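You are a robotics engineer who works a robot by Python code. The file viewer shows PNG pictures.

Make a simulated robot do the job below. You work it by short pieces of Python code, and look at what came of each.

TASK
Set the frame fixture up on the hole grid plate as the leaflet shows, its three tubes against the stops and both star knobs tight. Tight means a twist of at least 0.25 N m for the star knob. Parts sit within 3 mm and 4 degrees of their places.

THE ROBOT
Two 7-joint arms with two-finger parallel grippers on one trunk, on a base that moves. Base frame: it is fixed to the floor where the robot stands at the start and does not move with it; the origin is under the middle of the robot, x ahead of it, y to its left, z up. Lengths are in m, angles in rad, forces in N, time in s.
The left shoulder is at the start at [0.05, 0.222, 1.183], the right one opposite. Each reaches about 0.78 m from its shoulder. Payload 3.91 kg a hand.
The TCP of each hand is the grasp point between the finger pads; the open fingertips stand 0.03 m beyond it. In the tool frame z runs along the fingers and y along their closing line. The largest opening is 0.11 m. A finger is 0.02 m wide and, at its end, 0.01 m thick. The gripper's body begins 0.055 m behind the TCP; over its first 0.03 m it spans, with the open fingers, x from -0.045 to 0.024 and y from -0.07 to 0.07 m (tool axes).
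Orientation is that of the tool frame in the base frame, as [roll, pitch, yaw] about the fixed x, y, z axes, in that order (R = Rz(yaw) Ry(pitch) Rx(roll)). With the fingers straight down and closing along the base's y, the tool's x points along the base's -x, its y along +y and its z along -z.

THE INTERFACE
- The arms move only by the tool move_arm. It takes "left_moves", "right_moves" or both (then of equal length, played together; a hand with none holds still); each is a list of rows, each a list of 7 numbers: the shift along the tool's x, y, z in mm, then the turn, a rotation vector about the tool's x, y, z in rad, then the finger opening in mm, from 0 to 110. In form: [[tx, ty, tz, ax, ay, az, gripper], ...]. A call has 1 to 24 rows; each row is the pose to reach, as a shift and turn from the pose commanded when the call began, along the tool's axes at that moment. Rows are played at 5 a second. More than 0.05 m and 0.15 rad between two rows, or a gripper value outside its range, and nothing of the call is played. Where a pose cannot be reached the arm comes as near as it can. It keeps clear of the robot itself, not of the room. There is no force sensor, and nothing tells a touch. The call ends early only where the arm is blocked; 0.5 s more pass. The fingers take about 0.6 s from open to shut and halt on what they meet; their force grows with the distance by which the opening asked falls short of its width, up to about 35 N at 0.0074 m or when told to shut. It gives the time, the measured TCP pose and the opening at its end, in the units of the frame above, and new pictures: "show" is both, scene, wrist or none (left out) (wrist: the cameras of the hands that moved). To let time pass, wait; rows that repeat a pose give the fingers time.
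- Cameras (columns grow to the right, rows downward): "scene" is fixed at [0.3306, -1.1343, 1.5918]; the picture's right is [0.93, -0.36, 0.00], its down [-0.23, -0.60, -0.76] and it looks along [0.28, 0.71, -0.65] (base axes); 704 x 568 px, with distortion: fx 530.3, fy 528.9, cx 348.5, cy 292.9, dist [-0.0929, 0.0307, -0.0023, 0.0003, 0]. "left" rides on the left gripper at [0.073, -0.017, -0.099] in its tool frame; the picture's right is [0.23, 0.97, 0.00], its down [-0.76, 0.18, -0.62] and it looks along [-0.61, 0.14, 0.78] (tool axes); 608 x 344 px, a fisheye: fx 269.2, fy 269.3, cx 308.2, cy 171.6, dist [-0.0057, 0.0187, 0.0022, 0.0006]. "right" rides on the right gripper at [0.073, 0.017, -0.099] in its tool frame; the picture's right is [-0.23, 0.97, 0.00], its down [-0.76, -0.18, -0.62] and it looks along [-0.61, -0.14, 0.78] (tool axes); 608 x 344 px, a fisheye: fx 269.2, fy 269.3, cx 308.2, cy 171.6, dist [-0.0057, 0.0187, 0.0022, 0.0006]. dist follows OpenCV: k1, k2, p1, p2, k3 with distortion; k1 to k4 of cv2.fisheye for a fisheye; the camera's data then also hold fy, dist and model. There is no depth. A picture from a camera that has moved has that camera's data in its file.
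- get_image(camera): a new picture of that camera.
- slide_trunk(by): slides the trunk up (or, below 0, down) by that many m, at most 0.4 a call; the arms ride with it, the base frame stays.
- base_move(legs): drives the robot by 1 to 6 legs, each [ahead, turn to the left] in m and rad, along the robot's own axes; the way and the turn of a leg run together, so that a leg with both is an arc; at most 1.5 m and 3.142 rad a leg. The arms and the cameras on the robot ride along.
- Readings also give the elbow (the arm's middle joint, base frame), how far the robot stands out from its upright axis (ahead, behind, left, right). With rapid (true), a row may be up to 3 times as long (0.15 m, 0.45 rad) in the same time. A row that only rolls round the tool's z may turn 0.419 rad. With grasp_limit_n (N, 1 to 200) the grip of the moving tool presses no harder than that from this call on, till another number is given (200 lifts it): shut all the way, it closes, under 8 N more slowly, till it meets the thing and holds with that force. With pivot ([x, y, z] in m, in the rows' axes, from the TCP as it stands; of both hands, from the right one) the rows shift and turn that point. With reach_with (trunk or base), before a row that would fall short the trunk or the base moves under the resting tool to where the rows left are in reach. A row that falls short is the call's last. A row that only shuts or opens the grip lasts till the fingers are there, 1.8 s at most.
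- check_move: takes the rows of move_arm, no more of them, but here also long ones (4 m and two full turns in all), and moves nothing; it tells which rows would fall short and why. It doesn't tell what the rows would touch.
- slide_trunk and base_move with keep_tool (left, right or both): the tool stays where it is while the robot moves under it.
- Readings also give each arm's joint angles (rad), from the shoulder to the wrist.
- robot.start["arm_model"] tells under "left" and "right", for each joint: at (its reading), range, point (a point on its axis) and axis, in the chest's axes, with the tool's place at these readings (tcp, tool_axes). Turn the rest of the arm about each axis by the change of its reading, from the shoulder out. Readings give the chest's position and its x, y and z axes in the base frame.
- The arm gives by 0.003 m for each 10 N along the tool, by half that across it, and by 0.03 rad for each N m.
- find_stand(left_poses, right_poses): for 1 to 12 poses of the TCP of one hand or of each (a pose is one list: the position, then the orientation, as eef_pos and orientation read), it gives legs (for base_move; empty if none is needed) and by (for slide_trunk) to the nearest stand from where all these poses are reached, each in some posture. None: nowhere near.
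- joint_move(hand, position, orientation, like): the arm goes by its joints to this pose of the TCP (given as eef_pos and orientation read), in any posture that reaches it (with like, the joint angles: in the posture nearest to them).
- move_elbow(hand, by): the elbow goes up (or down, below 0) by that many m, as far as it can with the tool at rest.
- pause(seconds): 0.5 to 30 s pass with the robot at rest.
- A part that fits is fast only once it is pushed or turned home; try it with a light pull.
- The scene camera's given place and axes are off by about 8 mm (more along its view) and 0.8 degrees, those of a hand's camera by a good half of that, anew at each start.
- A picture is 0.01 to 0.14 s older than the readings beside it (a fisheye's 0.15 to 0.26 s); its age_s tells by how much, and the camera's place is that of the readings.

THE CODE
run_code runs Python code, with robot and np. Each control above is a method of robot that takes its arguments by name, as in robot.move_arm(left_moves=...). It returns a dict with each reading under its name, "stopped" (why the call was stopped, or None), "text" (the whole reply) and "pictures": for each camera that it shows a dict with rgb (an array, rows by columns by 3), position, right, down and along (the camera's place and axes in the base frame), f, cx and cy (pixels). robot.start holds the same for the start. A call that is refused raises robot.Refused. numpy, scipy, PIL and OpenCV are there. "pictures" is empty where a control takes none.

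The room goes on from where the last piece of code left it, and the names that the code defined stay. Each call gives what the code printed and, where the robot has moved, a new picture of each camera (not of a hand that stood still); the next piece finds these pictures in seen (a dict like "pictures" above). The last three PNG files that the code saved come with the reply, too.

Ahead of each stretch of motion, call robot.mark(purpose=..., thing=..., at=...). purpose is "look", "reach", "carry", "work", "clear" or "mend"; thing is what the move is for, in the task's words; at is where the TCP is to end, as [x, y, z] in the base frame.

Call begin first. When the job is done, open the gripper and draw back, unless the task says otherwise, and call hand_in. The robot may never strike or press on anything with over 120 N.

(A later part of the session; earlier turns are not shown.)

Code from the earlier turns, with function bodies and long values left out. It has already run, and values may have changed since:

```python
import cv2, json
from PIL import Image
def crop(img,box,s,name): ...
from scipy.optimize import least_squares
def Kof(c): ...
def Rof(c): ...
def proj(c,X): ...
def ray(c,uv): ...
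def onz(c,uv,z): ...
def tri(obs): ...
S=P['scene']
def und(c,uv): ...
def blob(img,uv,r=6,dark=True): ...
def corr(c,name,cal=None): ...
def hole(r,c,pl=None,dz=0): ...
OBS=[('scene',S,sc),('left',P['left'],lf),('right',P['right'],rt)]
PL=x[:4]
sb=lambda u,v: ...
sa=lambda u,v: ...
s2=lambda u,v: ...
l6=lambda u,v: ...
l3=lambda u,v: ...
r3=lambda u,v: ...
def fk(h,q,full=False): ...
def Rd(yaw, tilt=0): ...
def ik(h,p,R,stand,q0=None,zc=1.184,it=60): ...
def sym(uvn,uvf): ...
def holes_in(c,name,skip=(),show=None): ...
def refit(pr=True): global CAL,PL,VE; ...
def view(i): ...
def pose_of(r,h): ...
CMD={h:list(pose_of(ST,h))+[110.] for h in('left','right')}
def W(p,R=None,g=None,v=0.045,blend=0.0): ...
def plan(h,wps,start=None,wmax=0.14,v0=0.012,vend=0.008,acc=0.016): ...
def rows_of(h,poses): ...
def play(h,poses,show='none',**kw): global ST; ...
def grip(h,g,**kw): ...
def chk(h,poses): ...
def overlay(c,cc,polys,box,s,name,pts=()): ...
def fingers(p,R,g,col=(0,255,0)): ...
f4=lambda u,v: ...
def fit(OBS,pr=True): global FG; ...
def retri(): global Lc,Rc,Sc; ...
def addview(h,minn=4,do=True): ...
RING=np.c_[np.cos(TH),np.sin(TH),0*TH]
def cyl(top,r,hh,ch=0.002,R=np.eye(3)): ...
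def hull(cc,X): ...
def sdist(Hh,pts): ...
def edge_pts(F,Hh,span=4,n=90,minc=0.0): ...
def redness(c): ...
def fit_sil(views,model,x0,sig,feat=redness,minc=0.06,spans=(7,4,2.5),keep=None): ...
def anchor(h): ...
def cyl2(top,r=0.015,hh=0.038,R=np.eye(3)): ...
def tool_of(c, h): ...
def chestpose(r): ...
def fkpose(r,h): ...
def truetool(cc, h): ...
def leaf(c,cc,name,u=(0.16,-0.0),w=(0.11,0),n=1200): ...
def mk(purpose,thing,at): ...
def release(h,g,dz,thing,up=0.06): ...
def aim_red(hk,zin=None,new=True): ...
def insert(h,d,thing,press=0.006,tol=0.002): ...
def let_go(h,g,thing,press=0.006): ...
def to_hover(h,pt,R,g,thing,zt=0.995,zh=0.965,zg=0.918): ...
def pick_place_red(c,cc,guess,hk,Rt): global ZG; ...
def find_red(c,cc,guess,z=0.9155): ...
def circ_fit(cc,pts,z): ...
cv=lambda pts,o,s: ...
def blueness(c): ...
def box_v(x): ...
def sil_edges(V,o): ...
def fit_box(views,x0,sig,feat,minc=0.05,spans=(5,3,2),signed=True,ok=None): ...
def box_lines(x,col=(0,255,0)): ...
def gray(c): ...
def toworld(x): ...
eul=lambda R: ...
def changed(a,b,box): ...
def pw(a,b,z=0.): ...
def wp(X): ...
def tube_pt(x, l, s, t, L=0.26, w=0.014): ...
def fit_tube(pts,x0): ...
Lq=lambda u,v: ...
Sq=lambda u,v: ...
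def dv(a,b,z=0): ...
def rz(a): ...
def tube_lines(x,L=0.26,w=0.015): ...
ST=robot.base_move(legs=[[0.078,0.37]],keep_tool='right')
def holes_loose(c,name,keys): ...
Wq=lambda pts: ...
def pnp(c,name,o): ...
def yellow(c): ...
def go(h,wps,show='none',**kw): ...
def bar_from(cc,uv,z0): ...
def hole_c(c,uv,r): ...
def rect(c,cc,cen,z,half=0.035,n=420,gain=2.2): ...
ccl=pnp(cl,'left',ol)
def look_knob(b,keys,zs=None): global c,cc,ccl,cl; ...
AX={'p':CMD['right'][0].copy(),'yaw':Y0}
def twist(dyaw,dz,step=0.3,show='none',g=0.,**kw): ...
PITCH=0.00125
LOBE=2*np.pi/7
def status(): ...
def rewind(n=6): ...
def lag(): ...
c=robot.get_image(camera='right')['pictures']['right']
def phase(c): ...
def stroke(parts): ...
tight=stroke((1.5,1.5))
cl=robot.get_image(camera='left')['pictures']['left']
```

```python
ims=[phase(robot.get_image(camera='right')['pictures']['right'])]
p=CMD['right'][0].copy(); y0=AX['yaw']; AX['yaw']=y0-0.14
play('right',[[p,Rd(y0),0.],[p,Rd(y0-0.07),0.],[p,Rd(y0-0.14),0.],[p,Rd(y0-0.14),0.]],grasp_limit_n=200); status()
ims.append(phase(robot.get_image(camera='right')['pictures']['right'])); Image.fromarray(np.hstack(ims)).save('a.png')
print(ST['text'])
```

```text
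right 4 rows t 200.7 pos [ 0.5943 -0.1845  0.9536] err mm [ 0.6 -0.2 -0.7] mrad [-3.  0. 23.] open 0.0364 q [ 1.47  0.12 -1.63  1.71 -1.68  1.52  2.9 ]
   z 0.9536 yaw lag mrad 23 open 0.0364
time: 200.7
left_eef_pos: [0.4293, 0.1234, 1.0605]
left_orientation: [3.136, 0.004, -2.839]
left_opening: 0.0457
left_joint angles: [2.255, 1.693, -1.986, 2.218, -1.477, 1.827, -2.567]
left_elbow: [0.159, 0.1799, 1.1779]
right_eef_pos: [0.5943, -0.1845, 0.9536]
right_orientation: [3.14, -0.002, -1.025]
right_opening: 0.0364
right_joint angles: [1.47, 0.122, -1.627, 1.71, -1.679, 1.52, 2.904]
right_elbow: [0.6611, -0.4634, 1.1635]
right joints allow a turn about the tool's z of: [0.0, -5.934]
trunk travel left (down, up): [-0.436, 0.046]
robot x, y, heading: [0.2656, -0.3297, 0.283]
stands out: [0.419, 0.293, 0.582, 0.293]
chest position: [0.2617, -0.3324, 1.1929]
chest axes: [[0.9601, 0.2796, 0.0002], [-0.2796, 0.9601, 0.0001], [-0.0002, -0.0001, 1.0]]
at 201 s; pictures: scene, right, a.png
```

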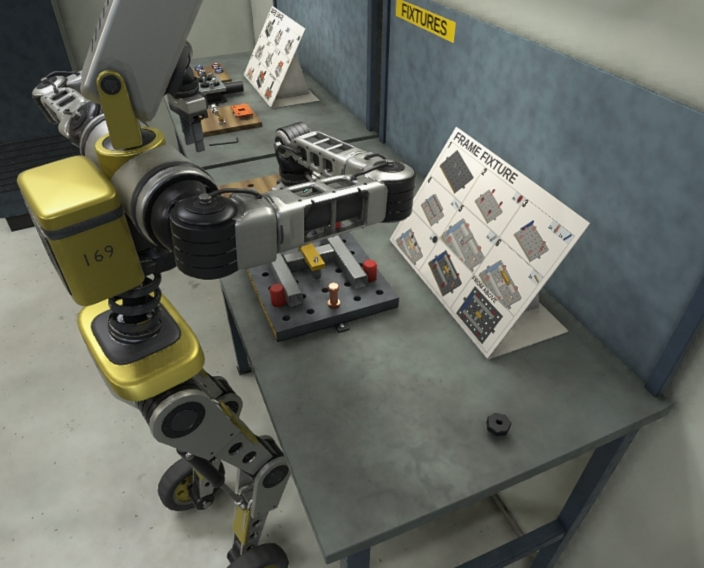

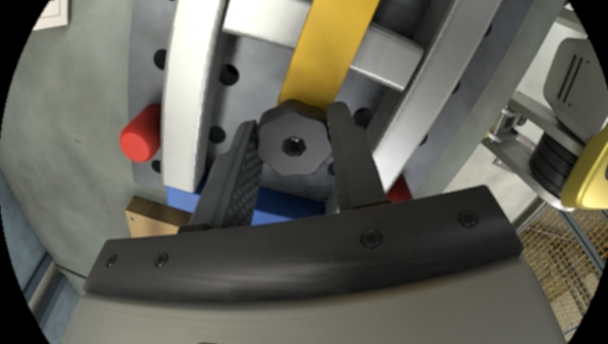

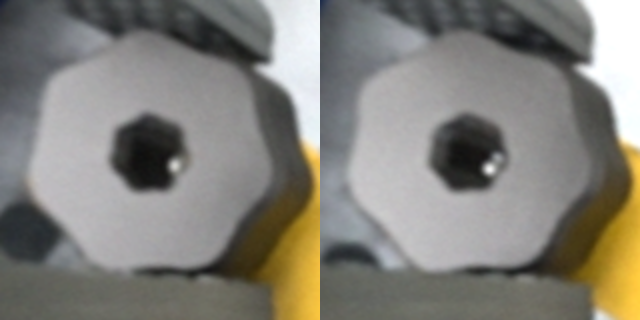

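```python
p=CMD['right'][0].copy(); y0=AX['yaw']+0.018; mk('clear','star knob',p+[0,0,0.05])
play('right',[[p,Rd(y0),52.]]*3)
K2=np.array([0.7422,-0.7478,0.871]); mk('reach','star knob',[K2[0],K2[1],0.888])
w=[W(p+[0,0,0.05],v=0.022,blend=0.02),W([0.68,-0.48,1.0],Rd(-2.4),58,blend=0.05),W([K2[0]-0.003,K2[1]+0.01,0.965],Rd(-0.75),62,blend=0.02),W([K2[0],K2[1],0.917],Rd(-0.6),v=0.018)]
chk('right',plan('right',w))
r=go('right',w,show='both'); c=r['pictures']['right']; cc=corr(c,'right'); cs=r['pictures']['scene']
p,R=truetool(cc,'right'); print(p)
Image.fromarray(rect(c,cc,K2,0.871,n=840)).save('a.png')
crop(np.clip(cs['rgb']*1.3,0,255).astype(np.uint8),(230,190,410,340),6,'b.png')
```

```text
right 3 rows t 201.3 pos [ 0.5945 -0.1837  0.9542] err mm [ 0.8  0.6 -0.1] mrad [-3. -1.  1.] open 0.0523 q [ 1.47  0.12 -1.62  1.71 -1.68  1.52  2.91]
right hand would fall short: row 20, 21, 22, 23 (row 20: joint 2, 7 at its end (1 is at the shoulder); short by 0.004 m and 0.89 rad; another posture of the arm reaches the last pose; with reach_with the robot looks for a place from which the rows are in reach)
right 17 rows t 205.3 pos [ 0.6864 -0.509   0.9975] err mm [ 0.  -0.6  1.6] mrad [-1.  5.  3.] open 0.0585 q [ 1.53  1.26 -1.55  2.14 -1.59  1.57  0.24]
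right 16 rows t 208.7 pos [ 0.7421 -0.7496  0.9166] err mm [-0.1 -1.8 -0.4] mrad [-0.  3. -3.] open 0.0623 q [ 1.31  1.57 -1.59  1.59 -1.58  1.29 -2.24]
[ 0.7442 -0.7465  0.9175]
at 209 s; pictures: scene, right, a.png, b.png
```

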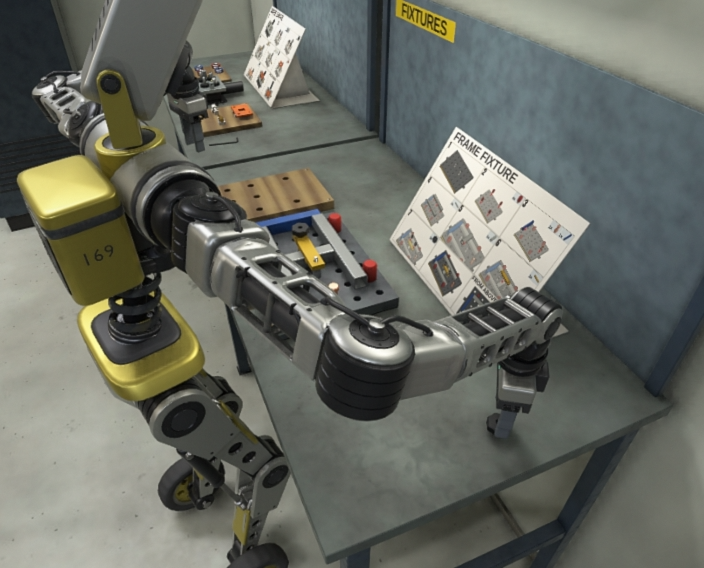

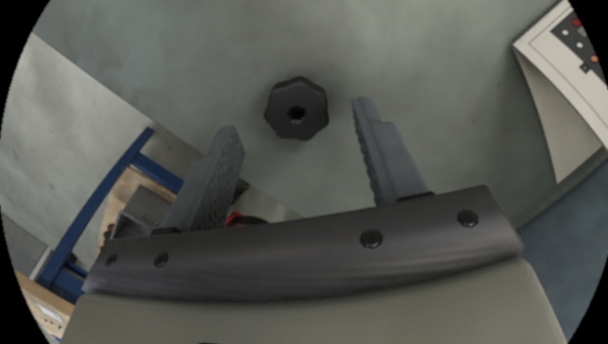

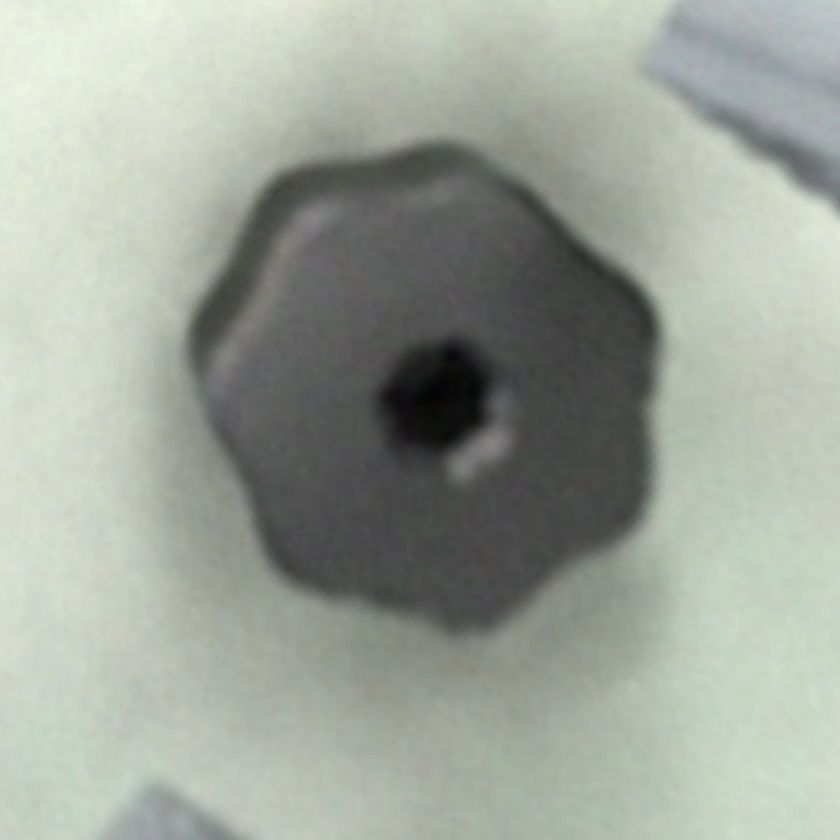

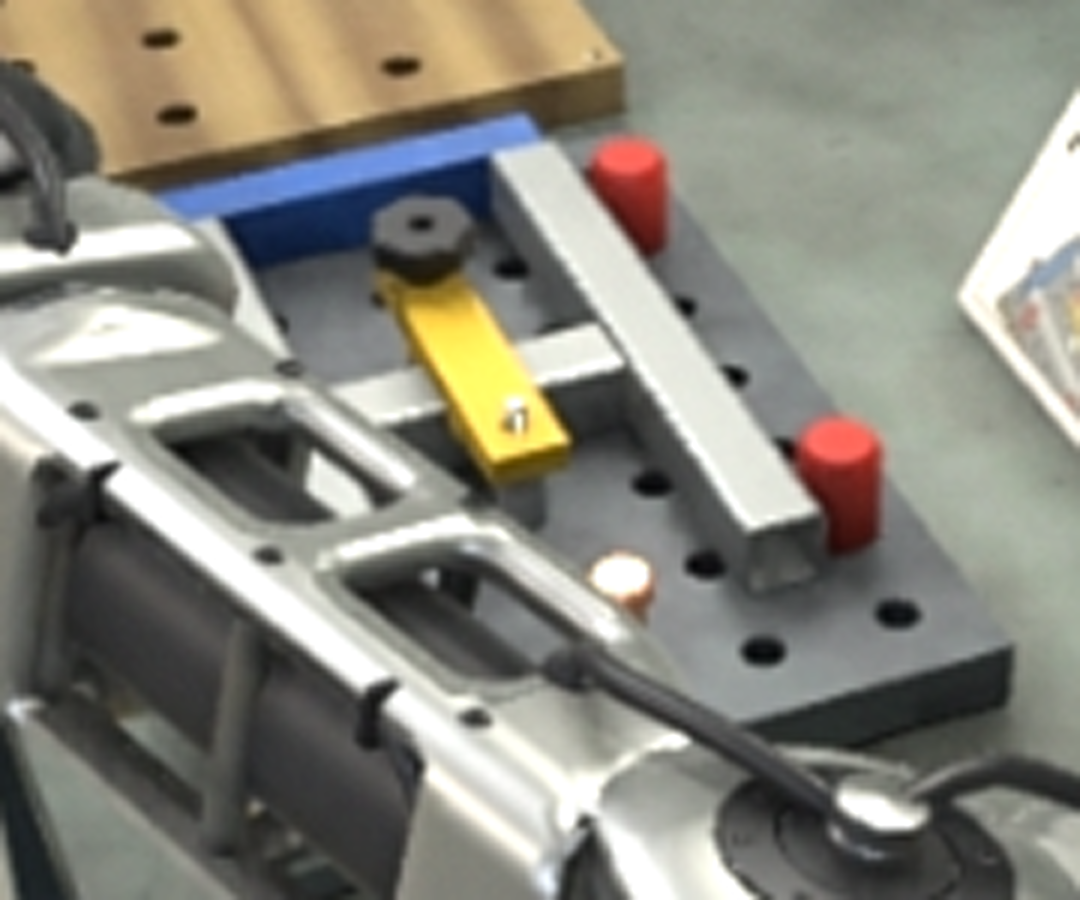

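```python
q=CMD['right'][0]+[-0.0002,0.0005,0.8875-0.9168]
go('right',[W(q,Rd(-0.735),52,v=0.012)]); assert abs(ST['right_eef_pos'][2]-0.8875)<0.003
grip('right',0); assert 0.033<ST['right_opening']<0.043
ZG=ST['right_eef_pos'][2]
Y0=1.6; hov=pw(0,-0.05); hov[2]=ZG+0.028+0.052+0.008
w=[W(q+[-0.003,0.005,0.05],Rd(-0.7),v=0.022,blend=0.02),W([0.67,-0.47,0.995],Rd(0.35),blend=0.04),W([hov[0],hov[1],0.997],Rd(Y0),blend=0.012),W(hov,v=0.012)]
ps=plan('right',w); idx=np.unique(np.linspace(0,len(ps)-1,min(24,len(ps))).round().astype(int))
t=robot.check_move(right_moves=rows_of('right',[ps[i] for i in idx]))['text']; print(t); assert 'every row' in t
mk('carry','star knob',hov-[0,0,0.01])
r=go('right',w,show='both'); c=r['pictures']['right']; cc=corr(c,'right'); cs=r['pictures']['scene']
cl=robot.get_image(camera='left')['pictures']['left']
overlay(c,cc,[(hole(i,j)+RING*.008,(255,255,0)) for i in range(5) for j in range(1,7)],(60,0,560,240),3,'a.png')
crop(np.clip(cs['rgb']*1.4,0,255).astype(np.uint8),(275,215,365,295),12,'b.png')
```

```text
right 3 rows t 209.7 pos [ 0.7427 -0.7477  0.8869] err mm [ 0.7 -0.4 -0.8] mrad [ 2.  4. -1.] open 0.0521 q [ 1.25  1.54 -1.63  1.56 -1.57  1.2  -2.1 ]
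right 1 rows t 210.5 pos [ 0.7427 -0.7478  0.8871] err mm [ 0.7 -0.5 -0.6] mrad [ 2.  4. -1.] open 0.0361 q [ 1.25  1.54 -1.63  1.56 -1.57  1.2  -2.11]
every row is in reach
right 24 rows t 215.8 pos [ 0.5914 -0.2853  0.9736] err mm [-1.9 -0.3 -1.5] mrad [-4.  3. -4.] open 0.0361 q [ 1.51  0.45 -1.62  2.07 -1.66  1.53 -2.83]
at 216 s; pictures: scene, right, a.png, b.png
```

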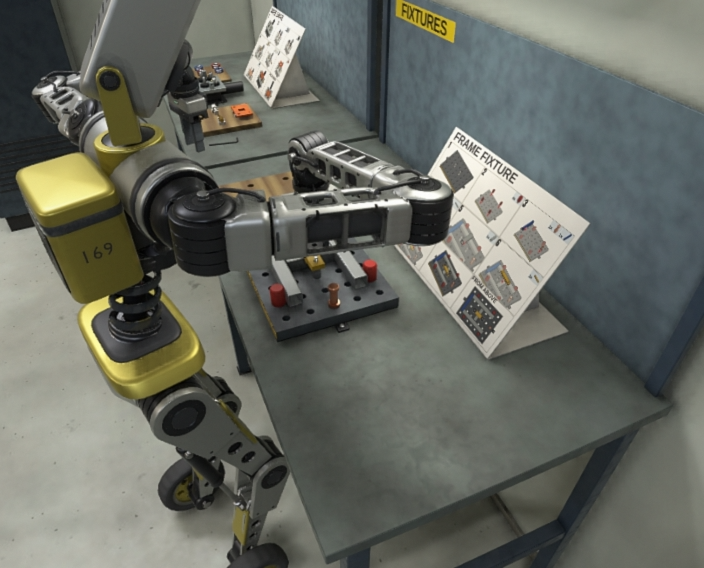

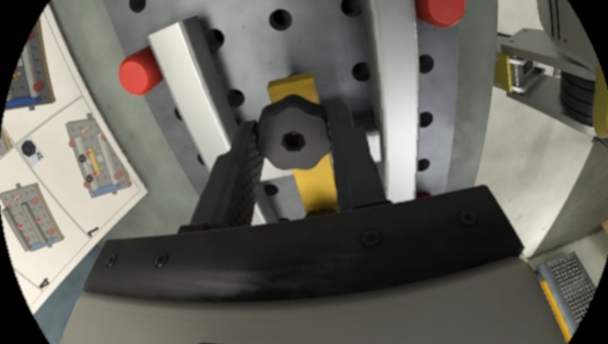

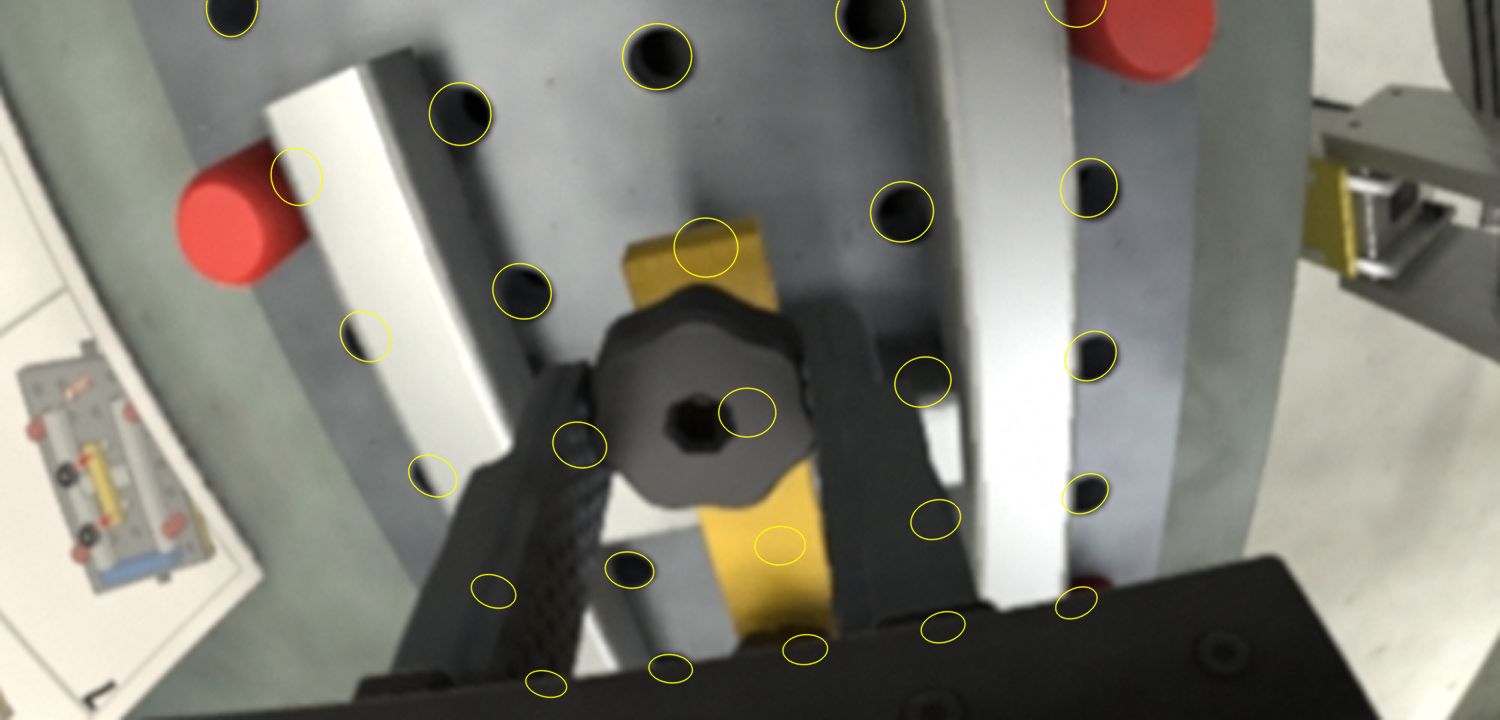

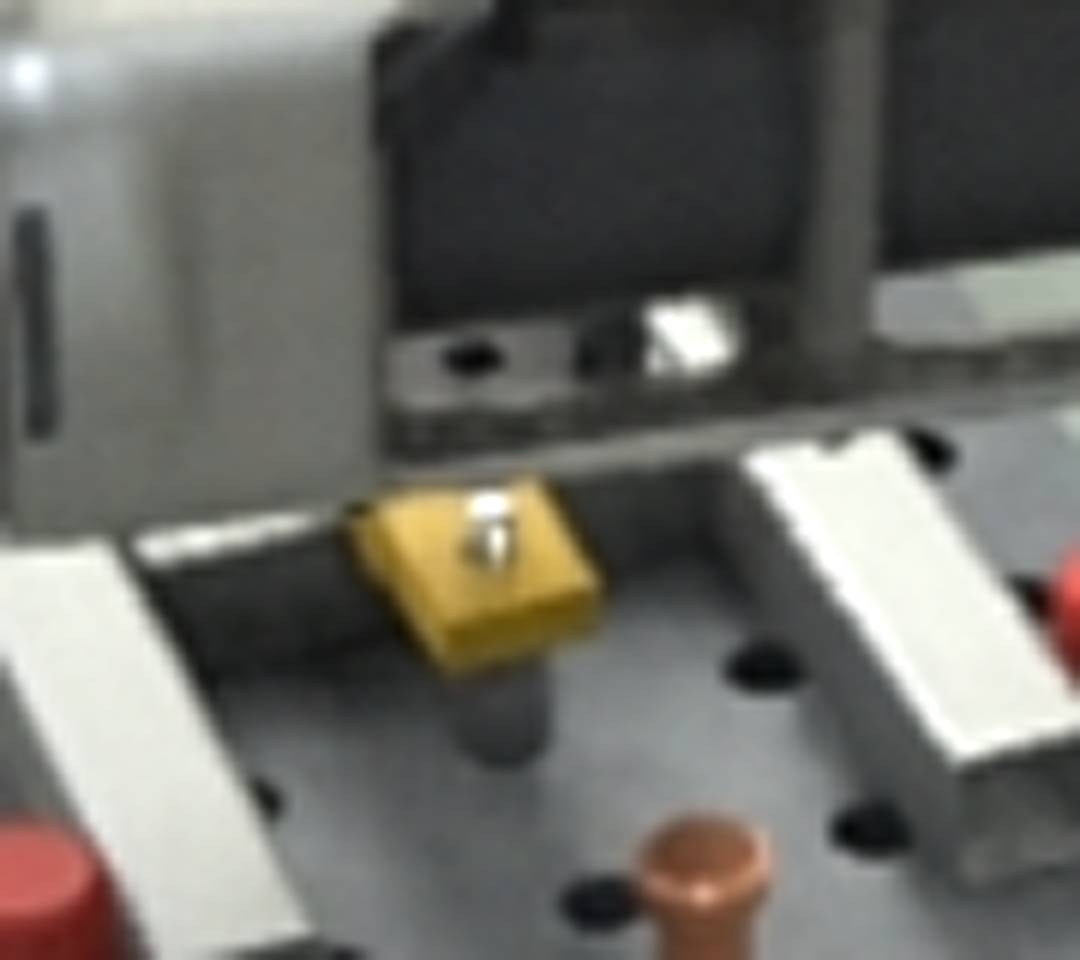

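```python
o=holes_loose(c,'right',[(2,5),(1,4),(3,4),(3,2),(3,5)]); cc=pnp(c,'right',o)
p,R=truetool(cc,'right'); print(wp(p))
z=p[2]-0.0149-(ZG-0.8867)
Image.fromarray(rect(c,cc,pw(0,-0.05),z,half=0.025,n=600,gain=2.5)).save('a.png')
hr=cv([(700,424)],(60,0),3)[0]; print(wp(onz(cc,hr,z)))
hs=blob(cs['rgb'],cv([(472,358)],(275,215),12)[0],3); Sc=view(0); X,e=tri([(cc,hr),(Sc,hs)]); print(wp(X),e)
```

```text
(2, 5) [-0.8  1. ] dia 15.6
(1, 4) [-0.5  1.3] dia 14.9
(3, 4) [-0.5  0.9] dia 16.0
(3, 2) [-0.8  0.2] dia 15.4
(3, 5) [-0.2  1.1] dia 16.8
pnp [-0.7 -1.  -0.8 -1.7  0.3 -0.5] rms 0.26398614796228015
[-0.0023 -0.0492  0.0995]
[[-0.0019 -0.0501  0.0842]]
[-0.0014 -0.0487  0.0819] [array([-0.1, -0. ]), array([-0.,  0.])]
at 216 s; pictures: a.png
```

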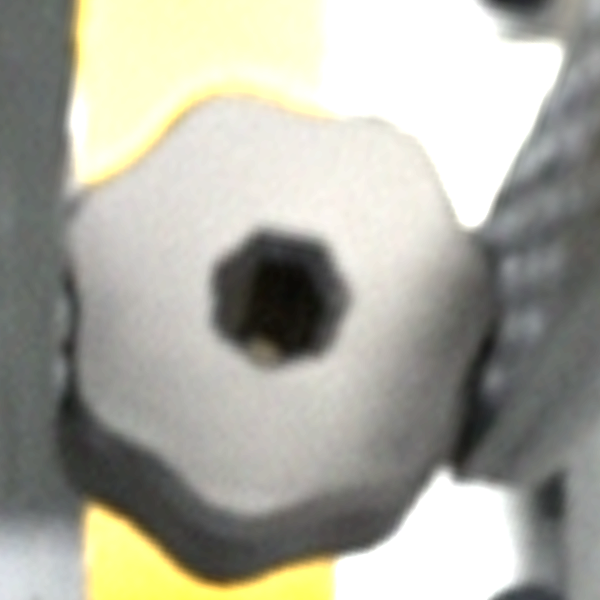

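```python
q=CMD['right'][0].copy(); z0=ST['right_eef_pos'][2]; mk('work','star knob',pw(0,-0.05,0.08))
go('right',[W(q+dv(0.0018,-0.0003,-0.004),v=0.004),W(q+dv(0.0018,-0.0003,0.9615-z0-0.0035),v=0.004)]); print(wp(ST['right_eef_pos']))
assert ST['right_eef_pos'][2]<0.9635
AX={'yaw':Y0}
twist(-1.5,-0.0003); status()
twist(-4.1,0.002-PITCH*4.1/6.283,step=0.38,grasp_limit_n=22); status()
c=robot.get_image(camera='right')['pictures']['right']; cs=robot.get_image(camera='scene')['pictures']['scene']
Image.fromarray(phase(c)).save('a.png')
crop(np.clip(cs['rgb']*1.4,0,255).astype(np.uint8),(275,215,365,295),12,'b.png')
```

```text
right 4 rows t 216.8 pos [ 0.5942 -0.2838  0.9626] err mm [-0.9  1.4  3.1] mrad [2. 1. 1.] open 0.0363 q [ 1.48  0.45 -1.65  2.06 -1.7   1.51 -2.84]
[ 0.0009 -0.0488  0.0865]
right 5 rows t 218.2 pos [ 0.5946 -0.2842  0.9623] err mm [-0.5  1.   3.1] mrad [ 1. -1.  4.] open 0.0361 q [ 1.41  0.46 -1.57  2.06 -1.73  1.57 -1.36]
   z 0.9623 yaw lag mrad 4 open 0.0361
right 11 rows t 220.9 pos [ 0.5941 -0.2838  0.9616] err mm [-1.   1.4  1.2] mrad [ 1.  2. -3.] open 0.0364 q [ 1.24  0.44 -1.39  2.06 -1.82  1.74  2.72]
   z 0.9616 yaw lag mrad -3 open 0.0364
at 221 s; pictures: scene, right, a.png, b.png
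```

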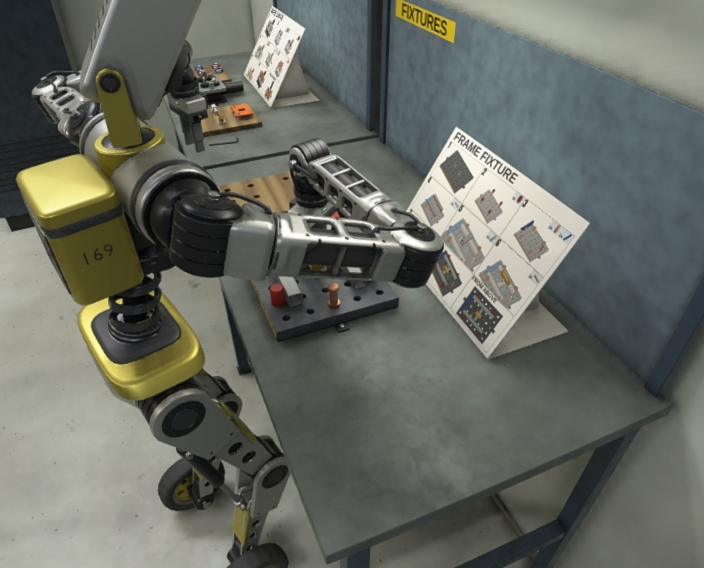

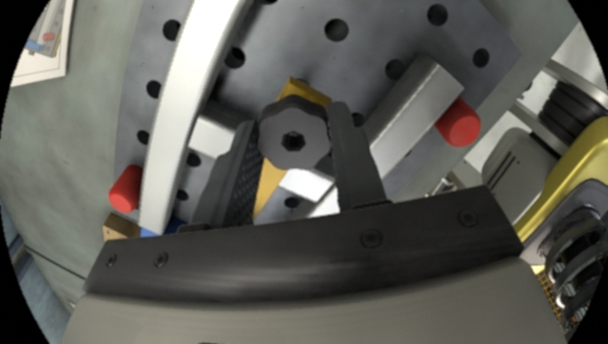

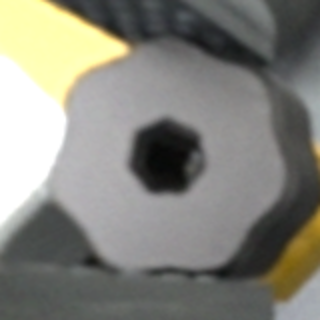

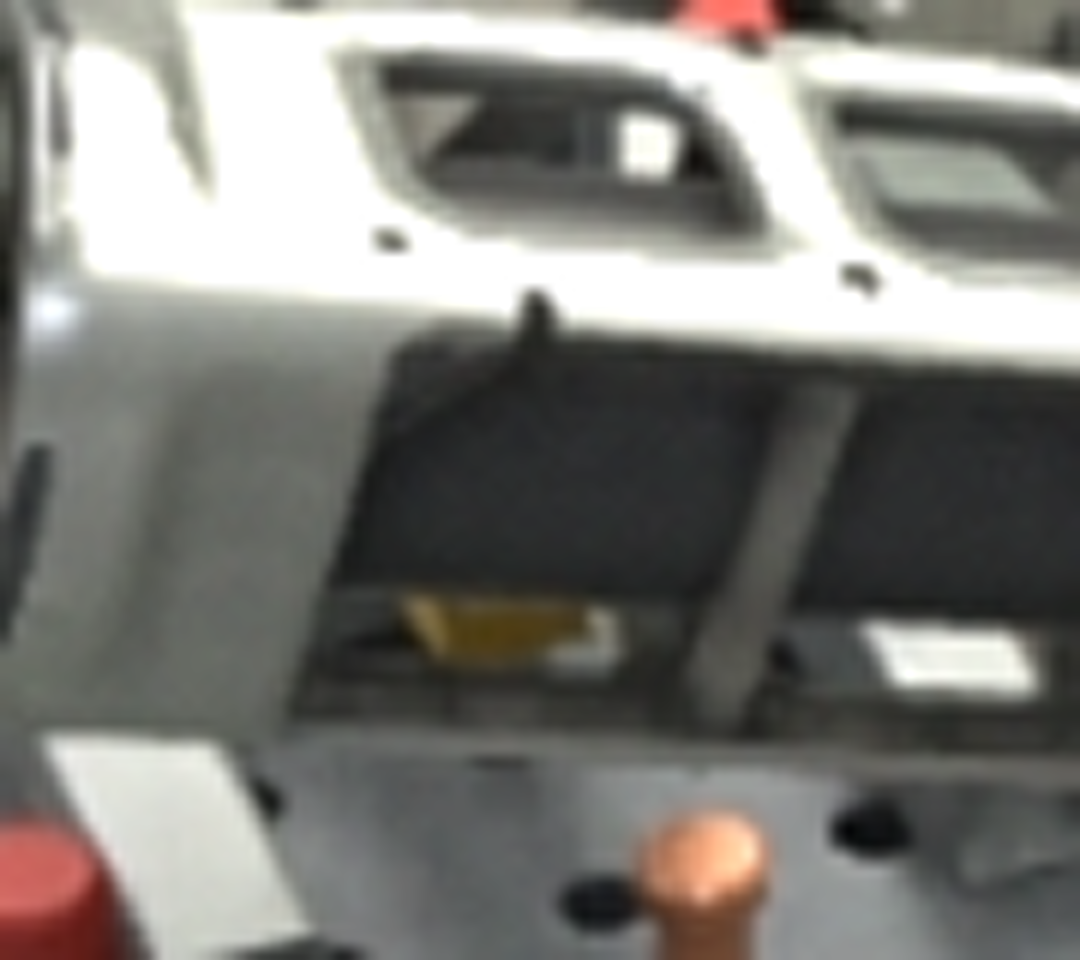

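```python
CMD['right'][0]=CMD['right'][0]+[-0.0003,0.0003,0.0008]
ims=[]
for i in range(3):
    rewind(); twist(-6*LOBE,-PITCH*6/7,step=0.38); status(); ims.append(phase(robot.get_image(camera='right')['pictures']['right']))
    if lag()>0.011: break
Image.fromarray(np.hstack(ims)).save('a.png')
c=robot.get_image(camera='right')['pictures']['right']
```

```text
right 16 rows t 224.8 pos [ 0.5945 -0.2854  0.9608] err mm [-0.3 -0.5 -0.4] mrad [4. 2. 0.] open 0.0503 q [ 1.51  0.46 -1.66  2.07 -1.67  1.5  -2.63]
right 1 rows t 225.5 pos [ 0.5942 -0.2854  0.9608] err mm [-0.6 -0.5 -0.4] mrad [4. 2. 0.] open 0.0364 q [ 1.51  0.46 -1.66  2.07 -1.67  1.5  -2.63]
right 15 rows t 229.0 pos [ 0.5939 -0.2846  0.9605] err mm [-0.9  0.3  0.4] mrad [-0.  0. -7.] open 0.0365 q [ 1.23  0.44 -1.38  2.07 -1.82  1.75  2.72]
   z 0.9605 yaw lag mrad -7 open 0.0365
right 16 rows t 232.8 pos [ 0.5941 -0.2844  0.9582] err mm [-0.7  0.5 -1.9] mrad [3. 1. 0.] open 0.0505 q [ 1.5   0.46 -1.66  2.06 -1.69  1.49 -2.63]
right 1 rows t 233.9 pos [ 0.5936 -0.284   0.959 ] err mm [-1.2  0.9 -1.1] mrad [2. 4. 3.] open 0.0365 q [ 1.5   0.46 -1.66  2.06 -1.68  1.49 -2.63]
right 15 rows t 237.4 pos [ 0.5944 -0.2841  0.9581] err mm [-0.4  0.8 -0.9] mrad [ 1.  4. -2.] open 0.0365 q [ 1.22  0.44 -1.38  2.06 -1.84  1.74  2.71]
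   z 0.9581 yaw lag mrad -2 open 0.0365
right 16 rows t 241.2 pos [ 0.5944 -0.2855  0.9578] err mm [-0.4 -0.6 -1.2] mrad [ 0.  1. -2.] open 0.0505 q [ 1.49  0.46 -1.65  2.06 -1.69  1.5  -2.63]
right 1 rows t 242.3 pos [ 0.5936 -0.2856  0.959 ] err mm [-1.2 -0.7 -0. ] mrad [ 0.  3. -2.] open 0.0365 q [ 1.49  0.46 -1.65  2.06 -1.69  1.5  -2.63]
right 15 rows t 245.8 pos [ 0.5945 -0.2847  0.9573] err mm [-0.3  0.2 -0.7] mrad [ 0.  1. -4.] open 0.0363 q [ 1.23  0.44 -1.4   2.06 -1.83  1.74  2.72]
   z 0.9573 yaw lag mrad -4 open 0.0363
at 246 s; pictures: scene, right, a.png
```

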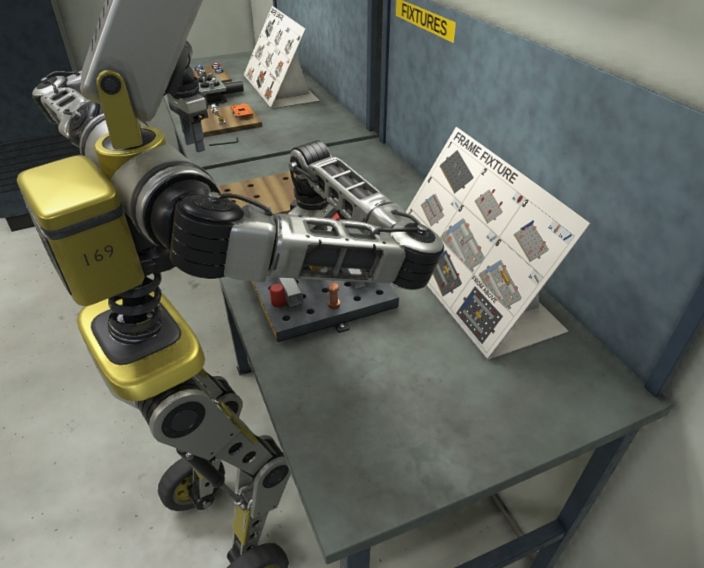

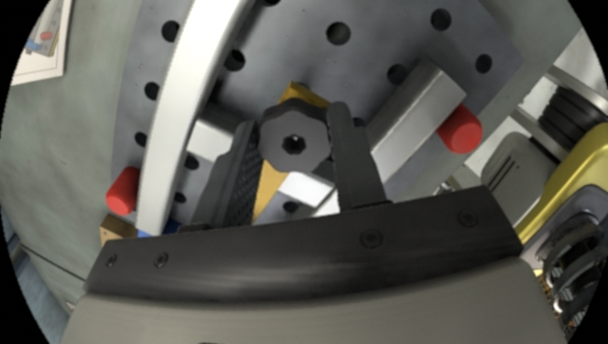

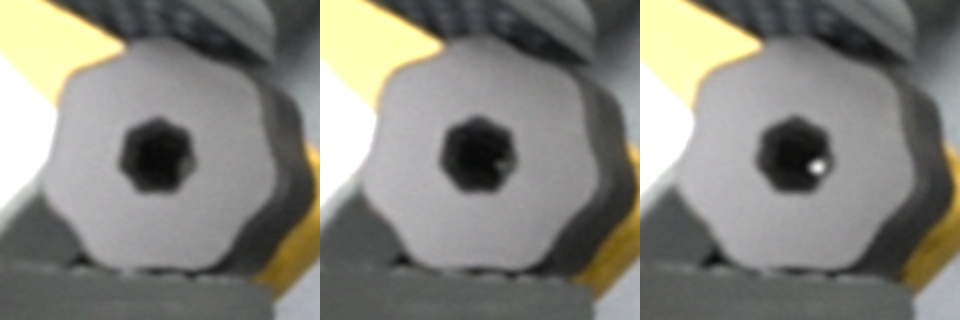

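```python
rewind(); ims=[]
for i,n in enumerate((3,1.5,0.8,0.8)):
    twist(-n*LOBE,-PITCH*n/7,step=0.31 if i<2 else 0.24,**({'grasp_limit_n':200} if i==0 else {})); status(); ims.append(phase(robot.get_image(camera='right')['pictures']['right']))
    if lag()>0.016: break
Image.fromarray(np.hstack(ims)).save('a.png'); print(AX)
```

```text
right 16 rows t 249.6 pos [ 0.595  -0.2853  0.9563] err mm [ 0.2 -0.4 -1.7] mrad [1. 0. 0.] open 0.0506 q [ 1.5   0.46 -1.67  2.06 -1.69  1.48 -2.63]
right 1 rows t 250.7 pos [ 0.5935 -0.2858  0.9563] err mm [-1.3 -0.9 -1.7] mrad [2. 1. 4.] open 0.0363 q [ 1.5   0.46 -1.67  2.07 -1.69  1.48 -2.63]
right 9 rows t 253.1 pos [ 0.5923 -0.2843  0.9559] err mm [-2.5  0.6 -1.5] mrad [ 1. -0.  2.] open 0.0363 q [ 1.39  0.46 -1.57  2.06 -1.75  1.58  0.05]
   z 0.9559 yaw lag mrad 2 open 0.0363
right 5 rows t 254.5 pos [ 0.5953 -0.2836  0.9554] err mm [ 0.5  1.3 -1.8] mrad [-1. -4.  9.] open 0.0363 q [ 1.31  0.45 -1.48  2.06 -1.8   1.66  1.38]
   z 0.9554 yaw lag mrad 9 open 0.0363
right 3 rows t 255.4 pos [ 0.5955 -0.2846  0.9559] err mm [ 0.7  0.3 -1.1] mrad [-2. -1. 13.] open 0.0363 q [ 1.28  0.45 -1.44  2.06 -1.8   1.69  2.08]
   z 0.9559 yaw lag mrad 13 open 0.0363
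right 3 rows t 256.4 pos [ 0.594  -0.2864  0.9543] err mm [-0.8 -1.5 -2.6] mrad [-1. -0. 18.] open 0.0363 q [ 1.22  0.45 -1.39  2.07 -1.84  1.74  2.78]
   z 0.9543 yaw lag mrad 18 open 0.0363
{'yaw': -4.0897597901025655}
at 256 s; pictures: scene, right, a.png
```

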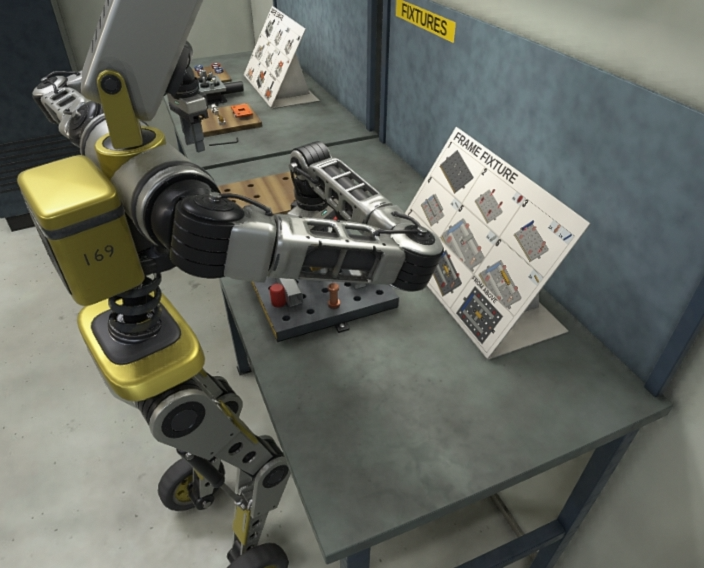

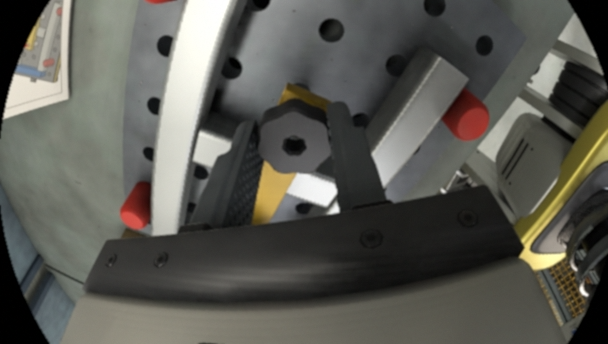

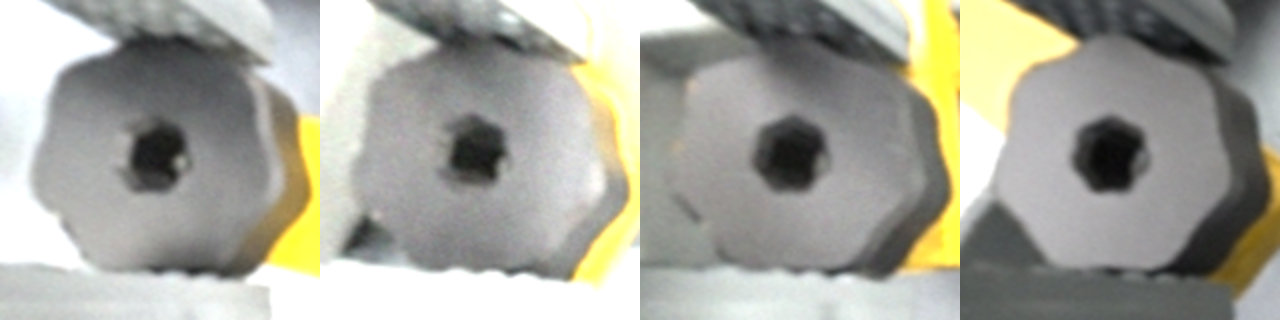

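```python
p=CMD['right'][0]+[0,0,-0.001]; y0=AX['yaw']+0.015; end=[0.64,-0.40,1.12]; mk('clear','star knob',end)
play('right',[[p,Rd(y0),52.]]*3)
w=[W(p+[0,0,0.07],v=0.025,blend=0.03),W(end,Rd(-3.9),110)]
ps=plan('right',w); t=robot.check_move(right_moves=rows_of('right',ps))['text']; print(t); assert 'every row' in t
r=go('right',w,show='both'); c=r['pictures']['right']; cs=r['pictures']['scene']; cc=corr(c,'right'); cl=robot.get_image(camera='left')['pictures']['left']
crop(c['rgb'],(150,0,470,230),4.5,'a.png'); crop(cs['rgb'],(230,190,410,345),6,'b.png')
```

```text
right 3 rows t 257.1 pos [ 0.595  -0.2855  0.9533] err mm [ 0.2 -0.6 -2.6] mrad [-0. -1. -4.] open 0.052 q [ 1.22  0.45 -1.39  2.06 -1.84  1.74  2.78]
every row is in reach
right 10 rows t 259.3 pos [ 0.6399 -0.4013  1.1201] err mm [-0.1 -1.3  0.1] mrad [2. 4. 4.] open 0.11 q [ 1.74  0.86 -1.33  2.12 -1.27  1.82  2.35]
at 259 s; pictures: scene, right, a.png, b.png
```

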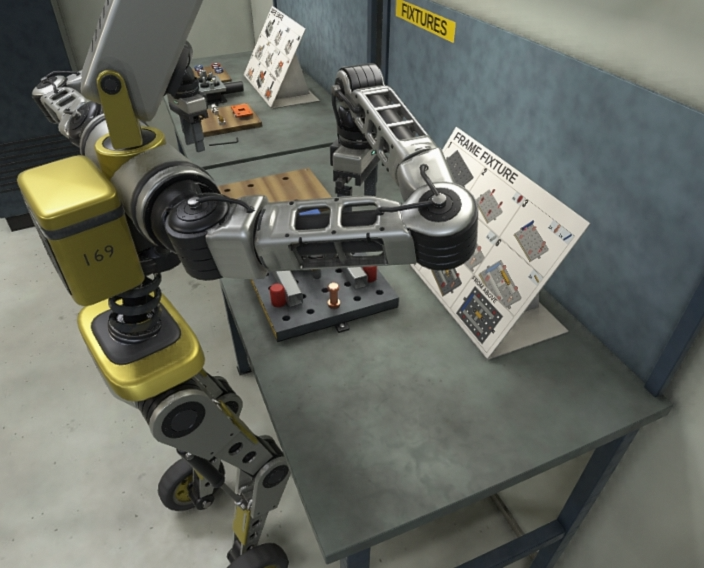

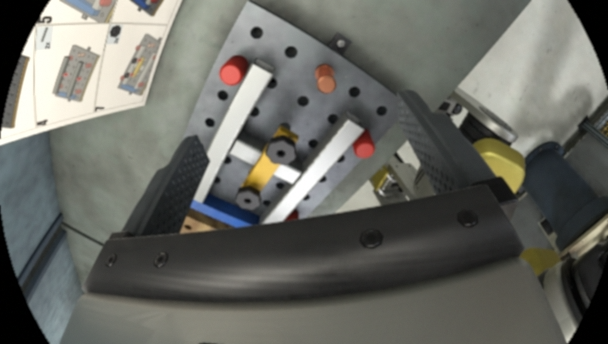

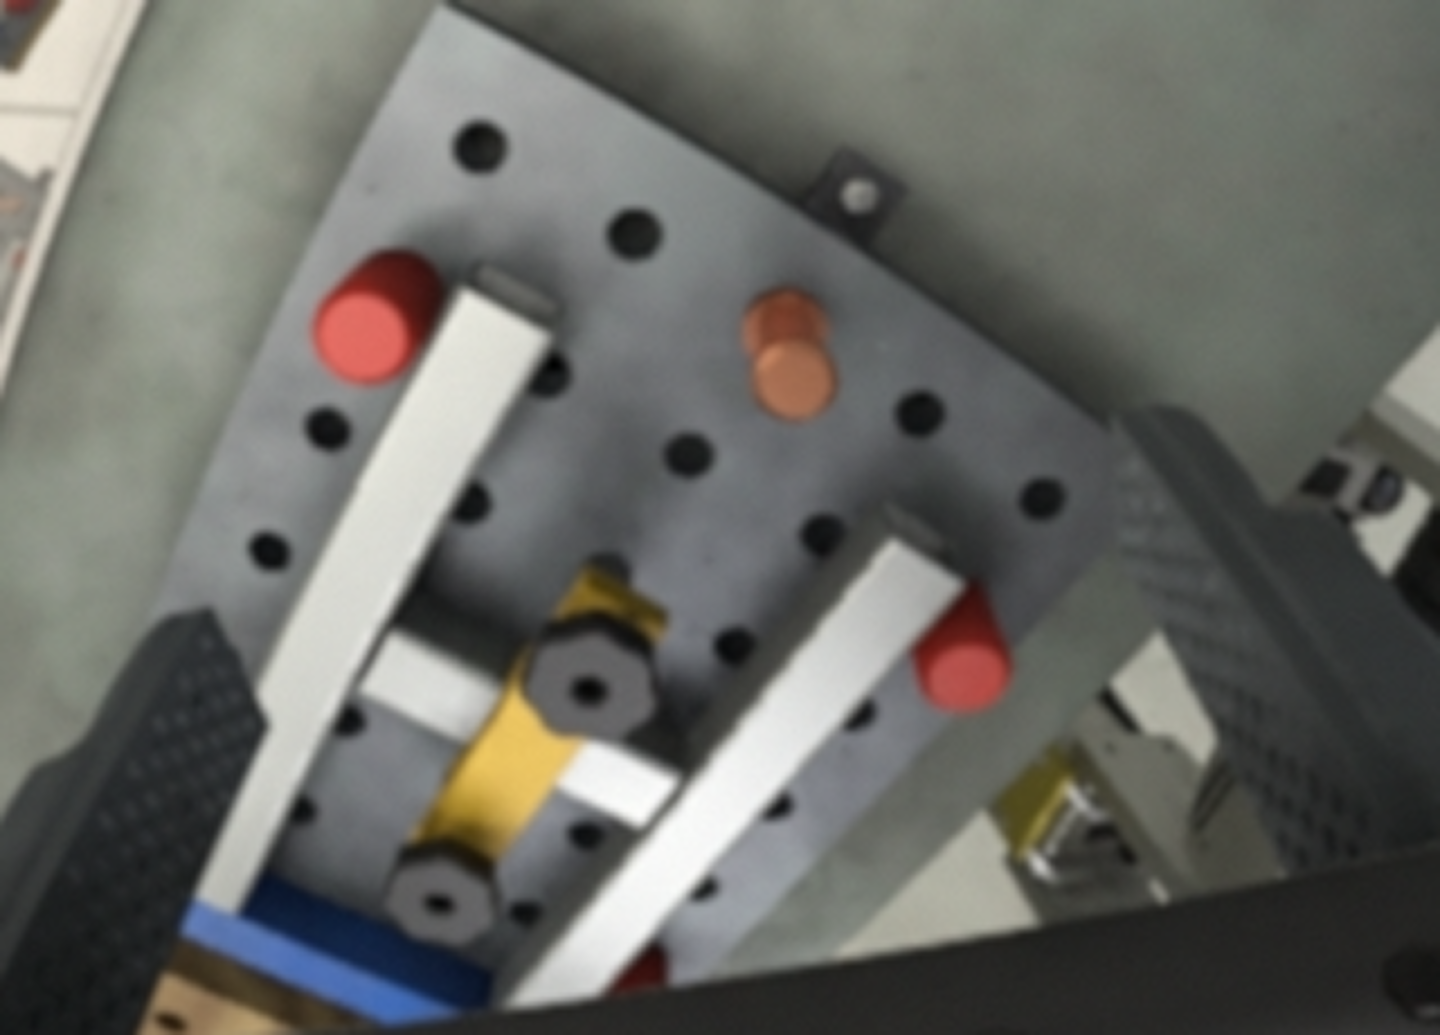

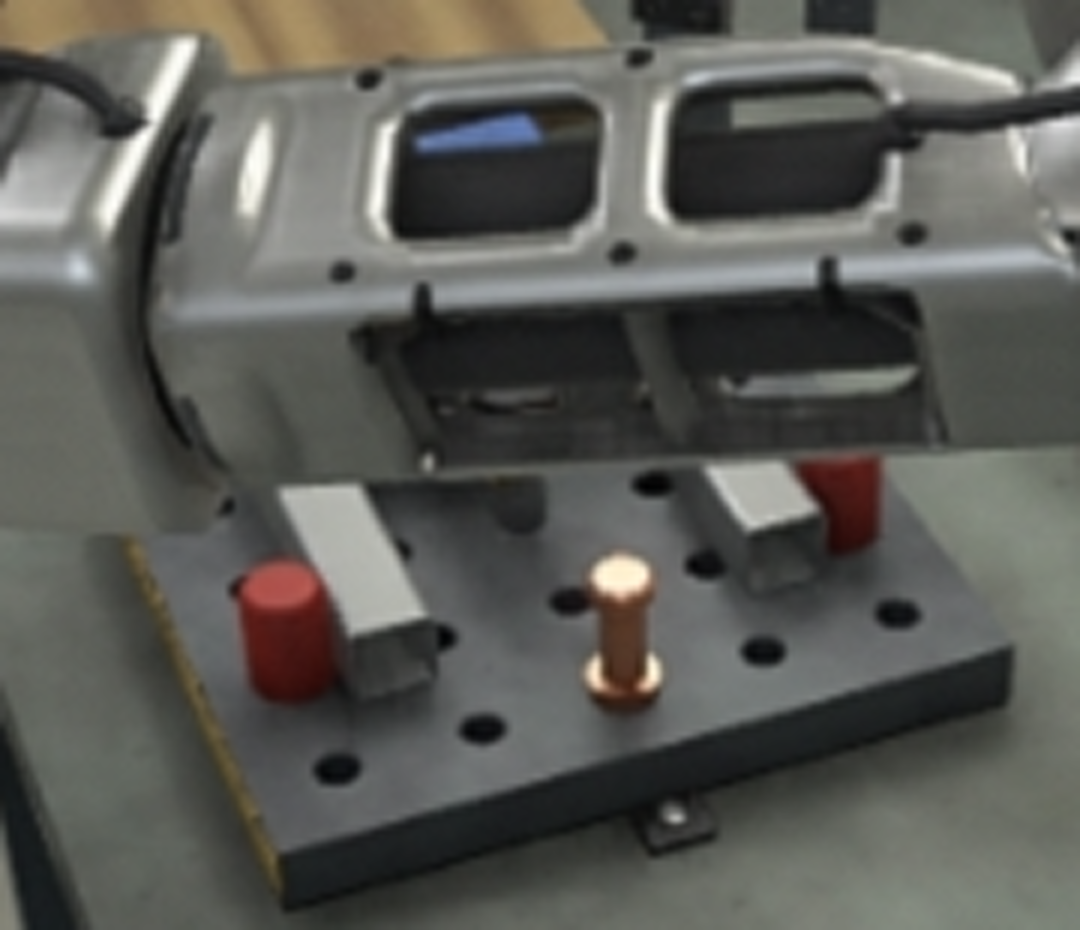

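```python
o=holes_loose(c,'right',[(4,6),(3,6),(1,6),(0,6),(2,5),(4,4),(4,3)]); cc=pnp(c,'right',o)
ol=holes_loose(cl,'left',[(2,1),(0,0),(0,2)]); ccl=pnp(cl,'left',ol); Sc=view(0)
Y=(255,255,0);G=(0,255,0)
M=tube_lines([0.07,0.008,0.03,0,0])+tube_lines([-0.07,0.008,0.03,0,0])+box_lines(np.r_[pw(0,0,0.03),PL[3],0.106,0.03,0.03],Y)+box_lines(np.r_[pw(0,0.15,0.03),PL[3],0.16,0.024,0.03],Y)
M+=[(hole(i,j,dz=0.04)+RING*0.012,G) for i in(0,4) for j in(1,5)]+[(hole(2,6,dz=0.049)+RING*0.0092,G)]+[(pw(0,b,0.065)+RING*0.006,G) for b in(-.05,.05)]
overlay(c,cc,M,(170,20,410,235),5,'a.png'); overlay(cl,ccl,M,(0,0,170,180),6,'b.png')
A=lambda u,v:cv([(u,v)],(150,0),4.5)[0]
for nm,uv,b in(('right knob',blob(c['rgb'],A(589,689),6),-.05),('left knob',blob(c['rgb'],A(439,904),5),.05)):
    s=least_squares(lambda z:proj(cc,pw(0,b,z[0]))[0]-uv,[0.065],x_scale=.001); print(nm,'top',s.x,s.fun)
for k in[(4,5),(0,5)]:
    print(k,wp(fit_sil([(c,cc)],lambda x:cyl2(x,0.0147,0.04),hole(*k,dz=0.04),[.003,.003,.003],spans=(2.5,2))[0]))
for k in[(4,1),(0,1)]:
    print(k,wp(fit_sil([(OBS[16][1],view(16))],lambda x:cyl2(x,0.0147,0.04),hole(*k,dz=0.04),[.003,.003,.003],spans=(2.5,2))[0]),OBS[16][0])
print('far tube end',wp(onz(cc,[A(462,287),A(550,335)],PL[2]+.029)),'near tube end',wp(onz(cc,[A(893,540),A(965,587)],PL[2]+.029)))
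leaf(S,Sc,'c.png',u=(0.42,0),w=(0.3,0))
```

```text
(4, 6) [ 0.1 -0.8] dia 15.2
(3, 6) [ 0.3 -0.9] dia 15.3
(1, 6) [ 0.5 -1.2] dia 15.1
(0, 6) [ 0.7 -1.3] dia 14.9
(2, 5) [ 0.2 -1.1] dia 15.0
(4, 4) [-0.1 -0.9] dia 14.7
(4, 3) [-0.2 -0.9] dia 14.7
pnp [-0.3  1.  -0.1 -0.1 -0.4  1.5] rms 0.06442578368768197
(2, 1) [ 1.8 -1.4] dia 16.0
(0, 0) [ 1.7 -1.5] dia 16.1
(0, 2) [ 1.7 -1.5] dia 16.2
pnp [ 1.8 -0.7 -0.2  0.1 -0.1  0.2] rms 0.03273624779113515
right knob top [0.0645] [-0.1498 -0.0211]
left knob top [0.0645] [0.0105 0.0024]
(4, 5) [ 0.1008 -0.0952  0.0332]
(0, 5) [-0.1047 -0.0972  0.0348]
(4, 1) [0.1  0.1  0.04] left
(0, 1) [-0.1   0.1   0.04] left
far tube end [[ 0.0835 -0.1213  0.029 ]
 [ 0.0566 -0.1214  0.029 ]] near tube end [[-0.0571 -0.1212  0.029 ]
 [-0.0848 -0.121   0.029 ]]
at 259 s; pictures: a.png, b.png, c.png
```

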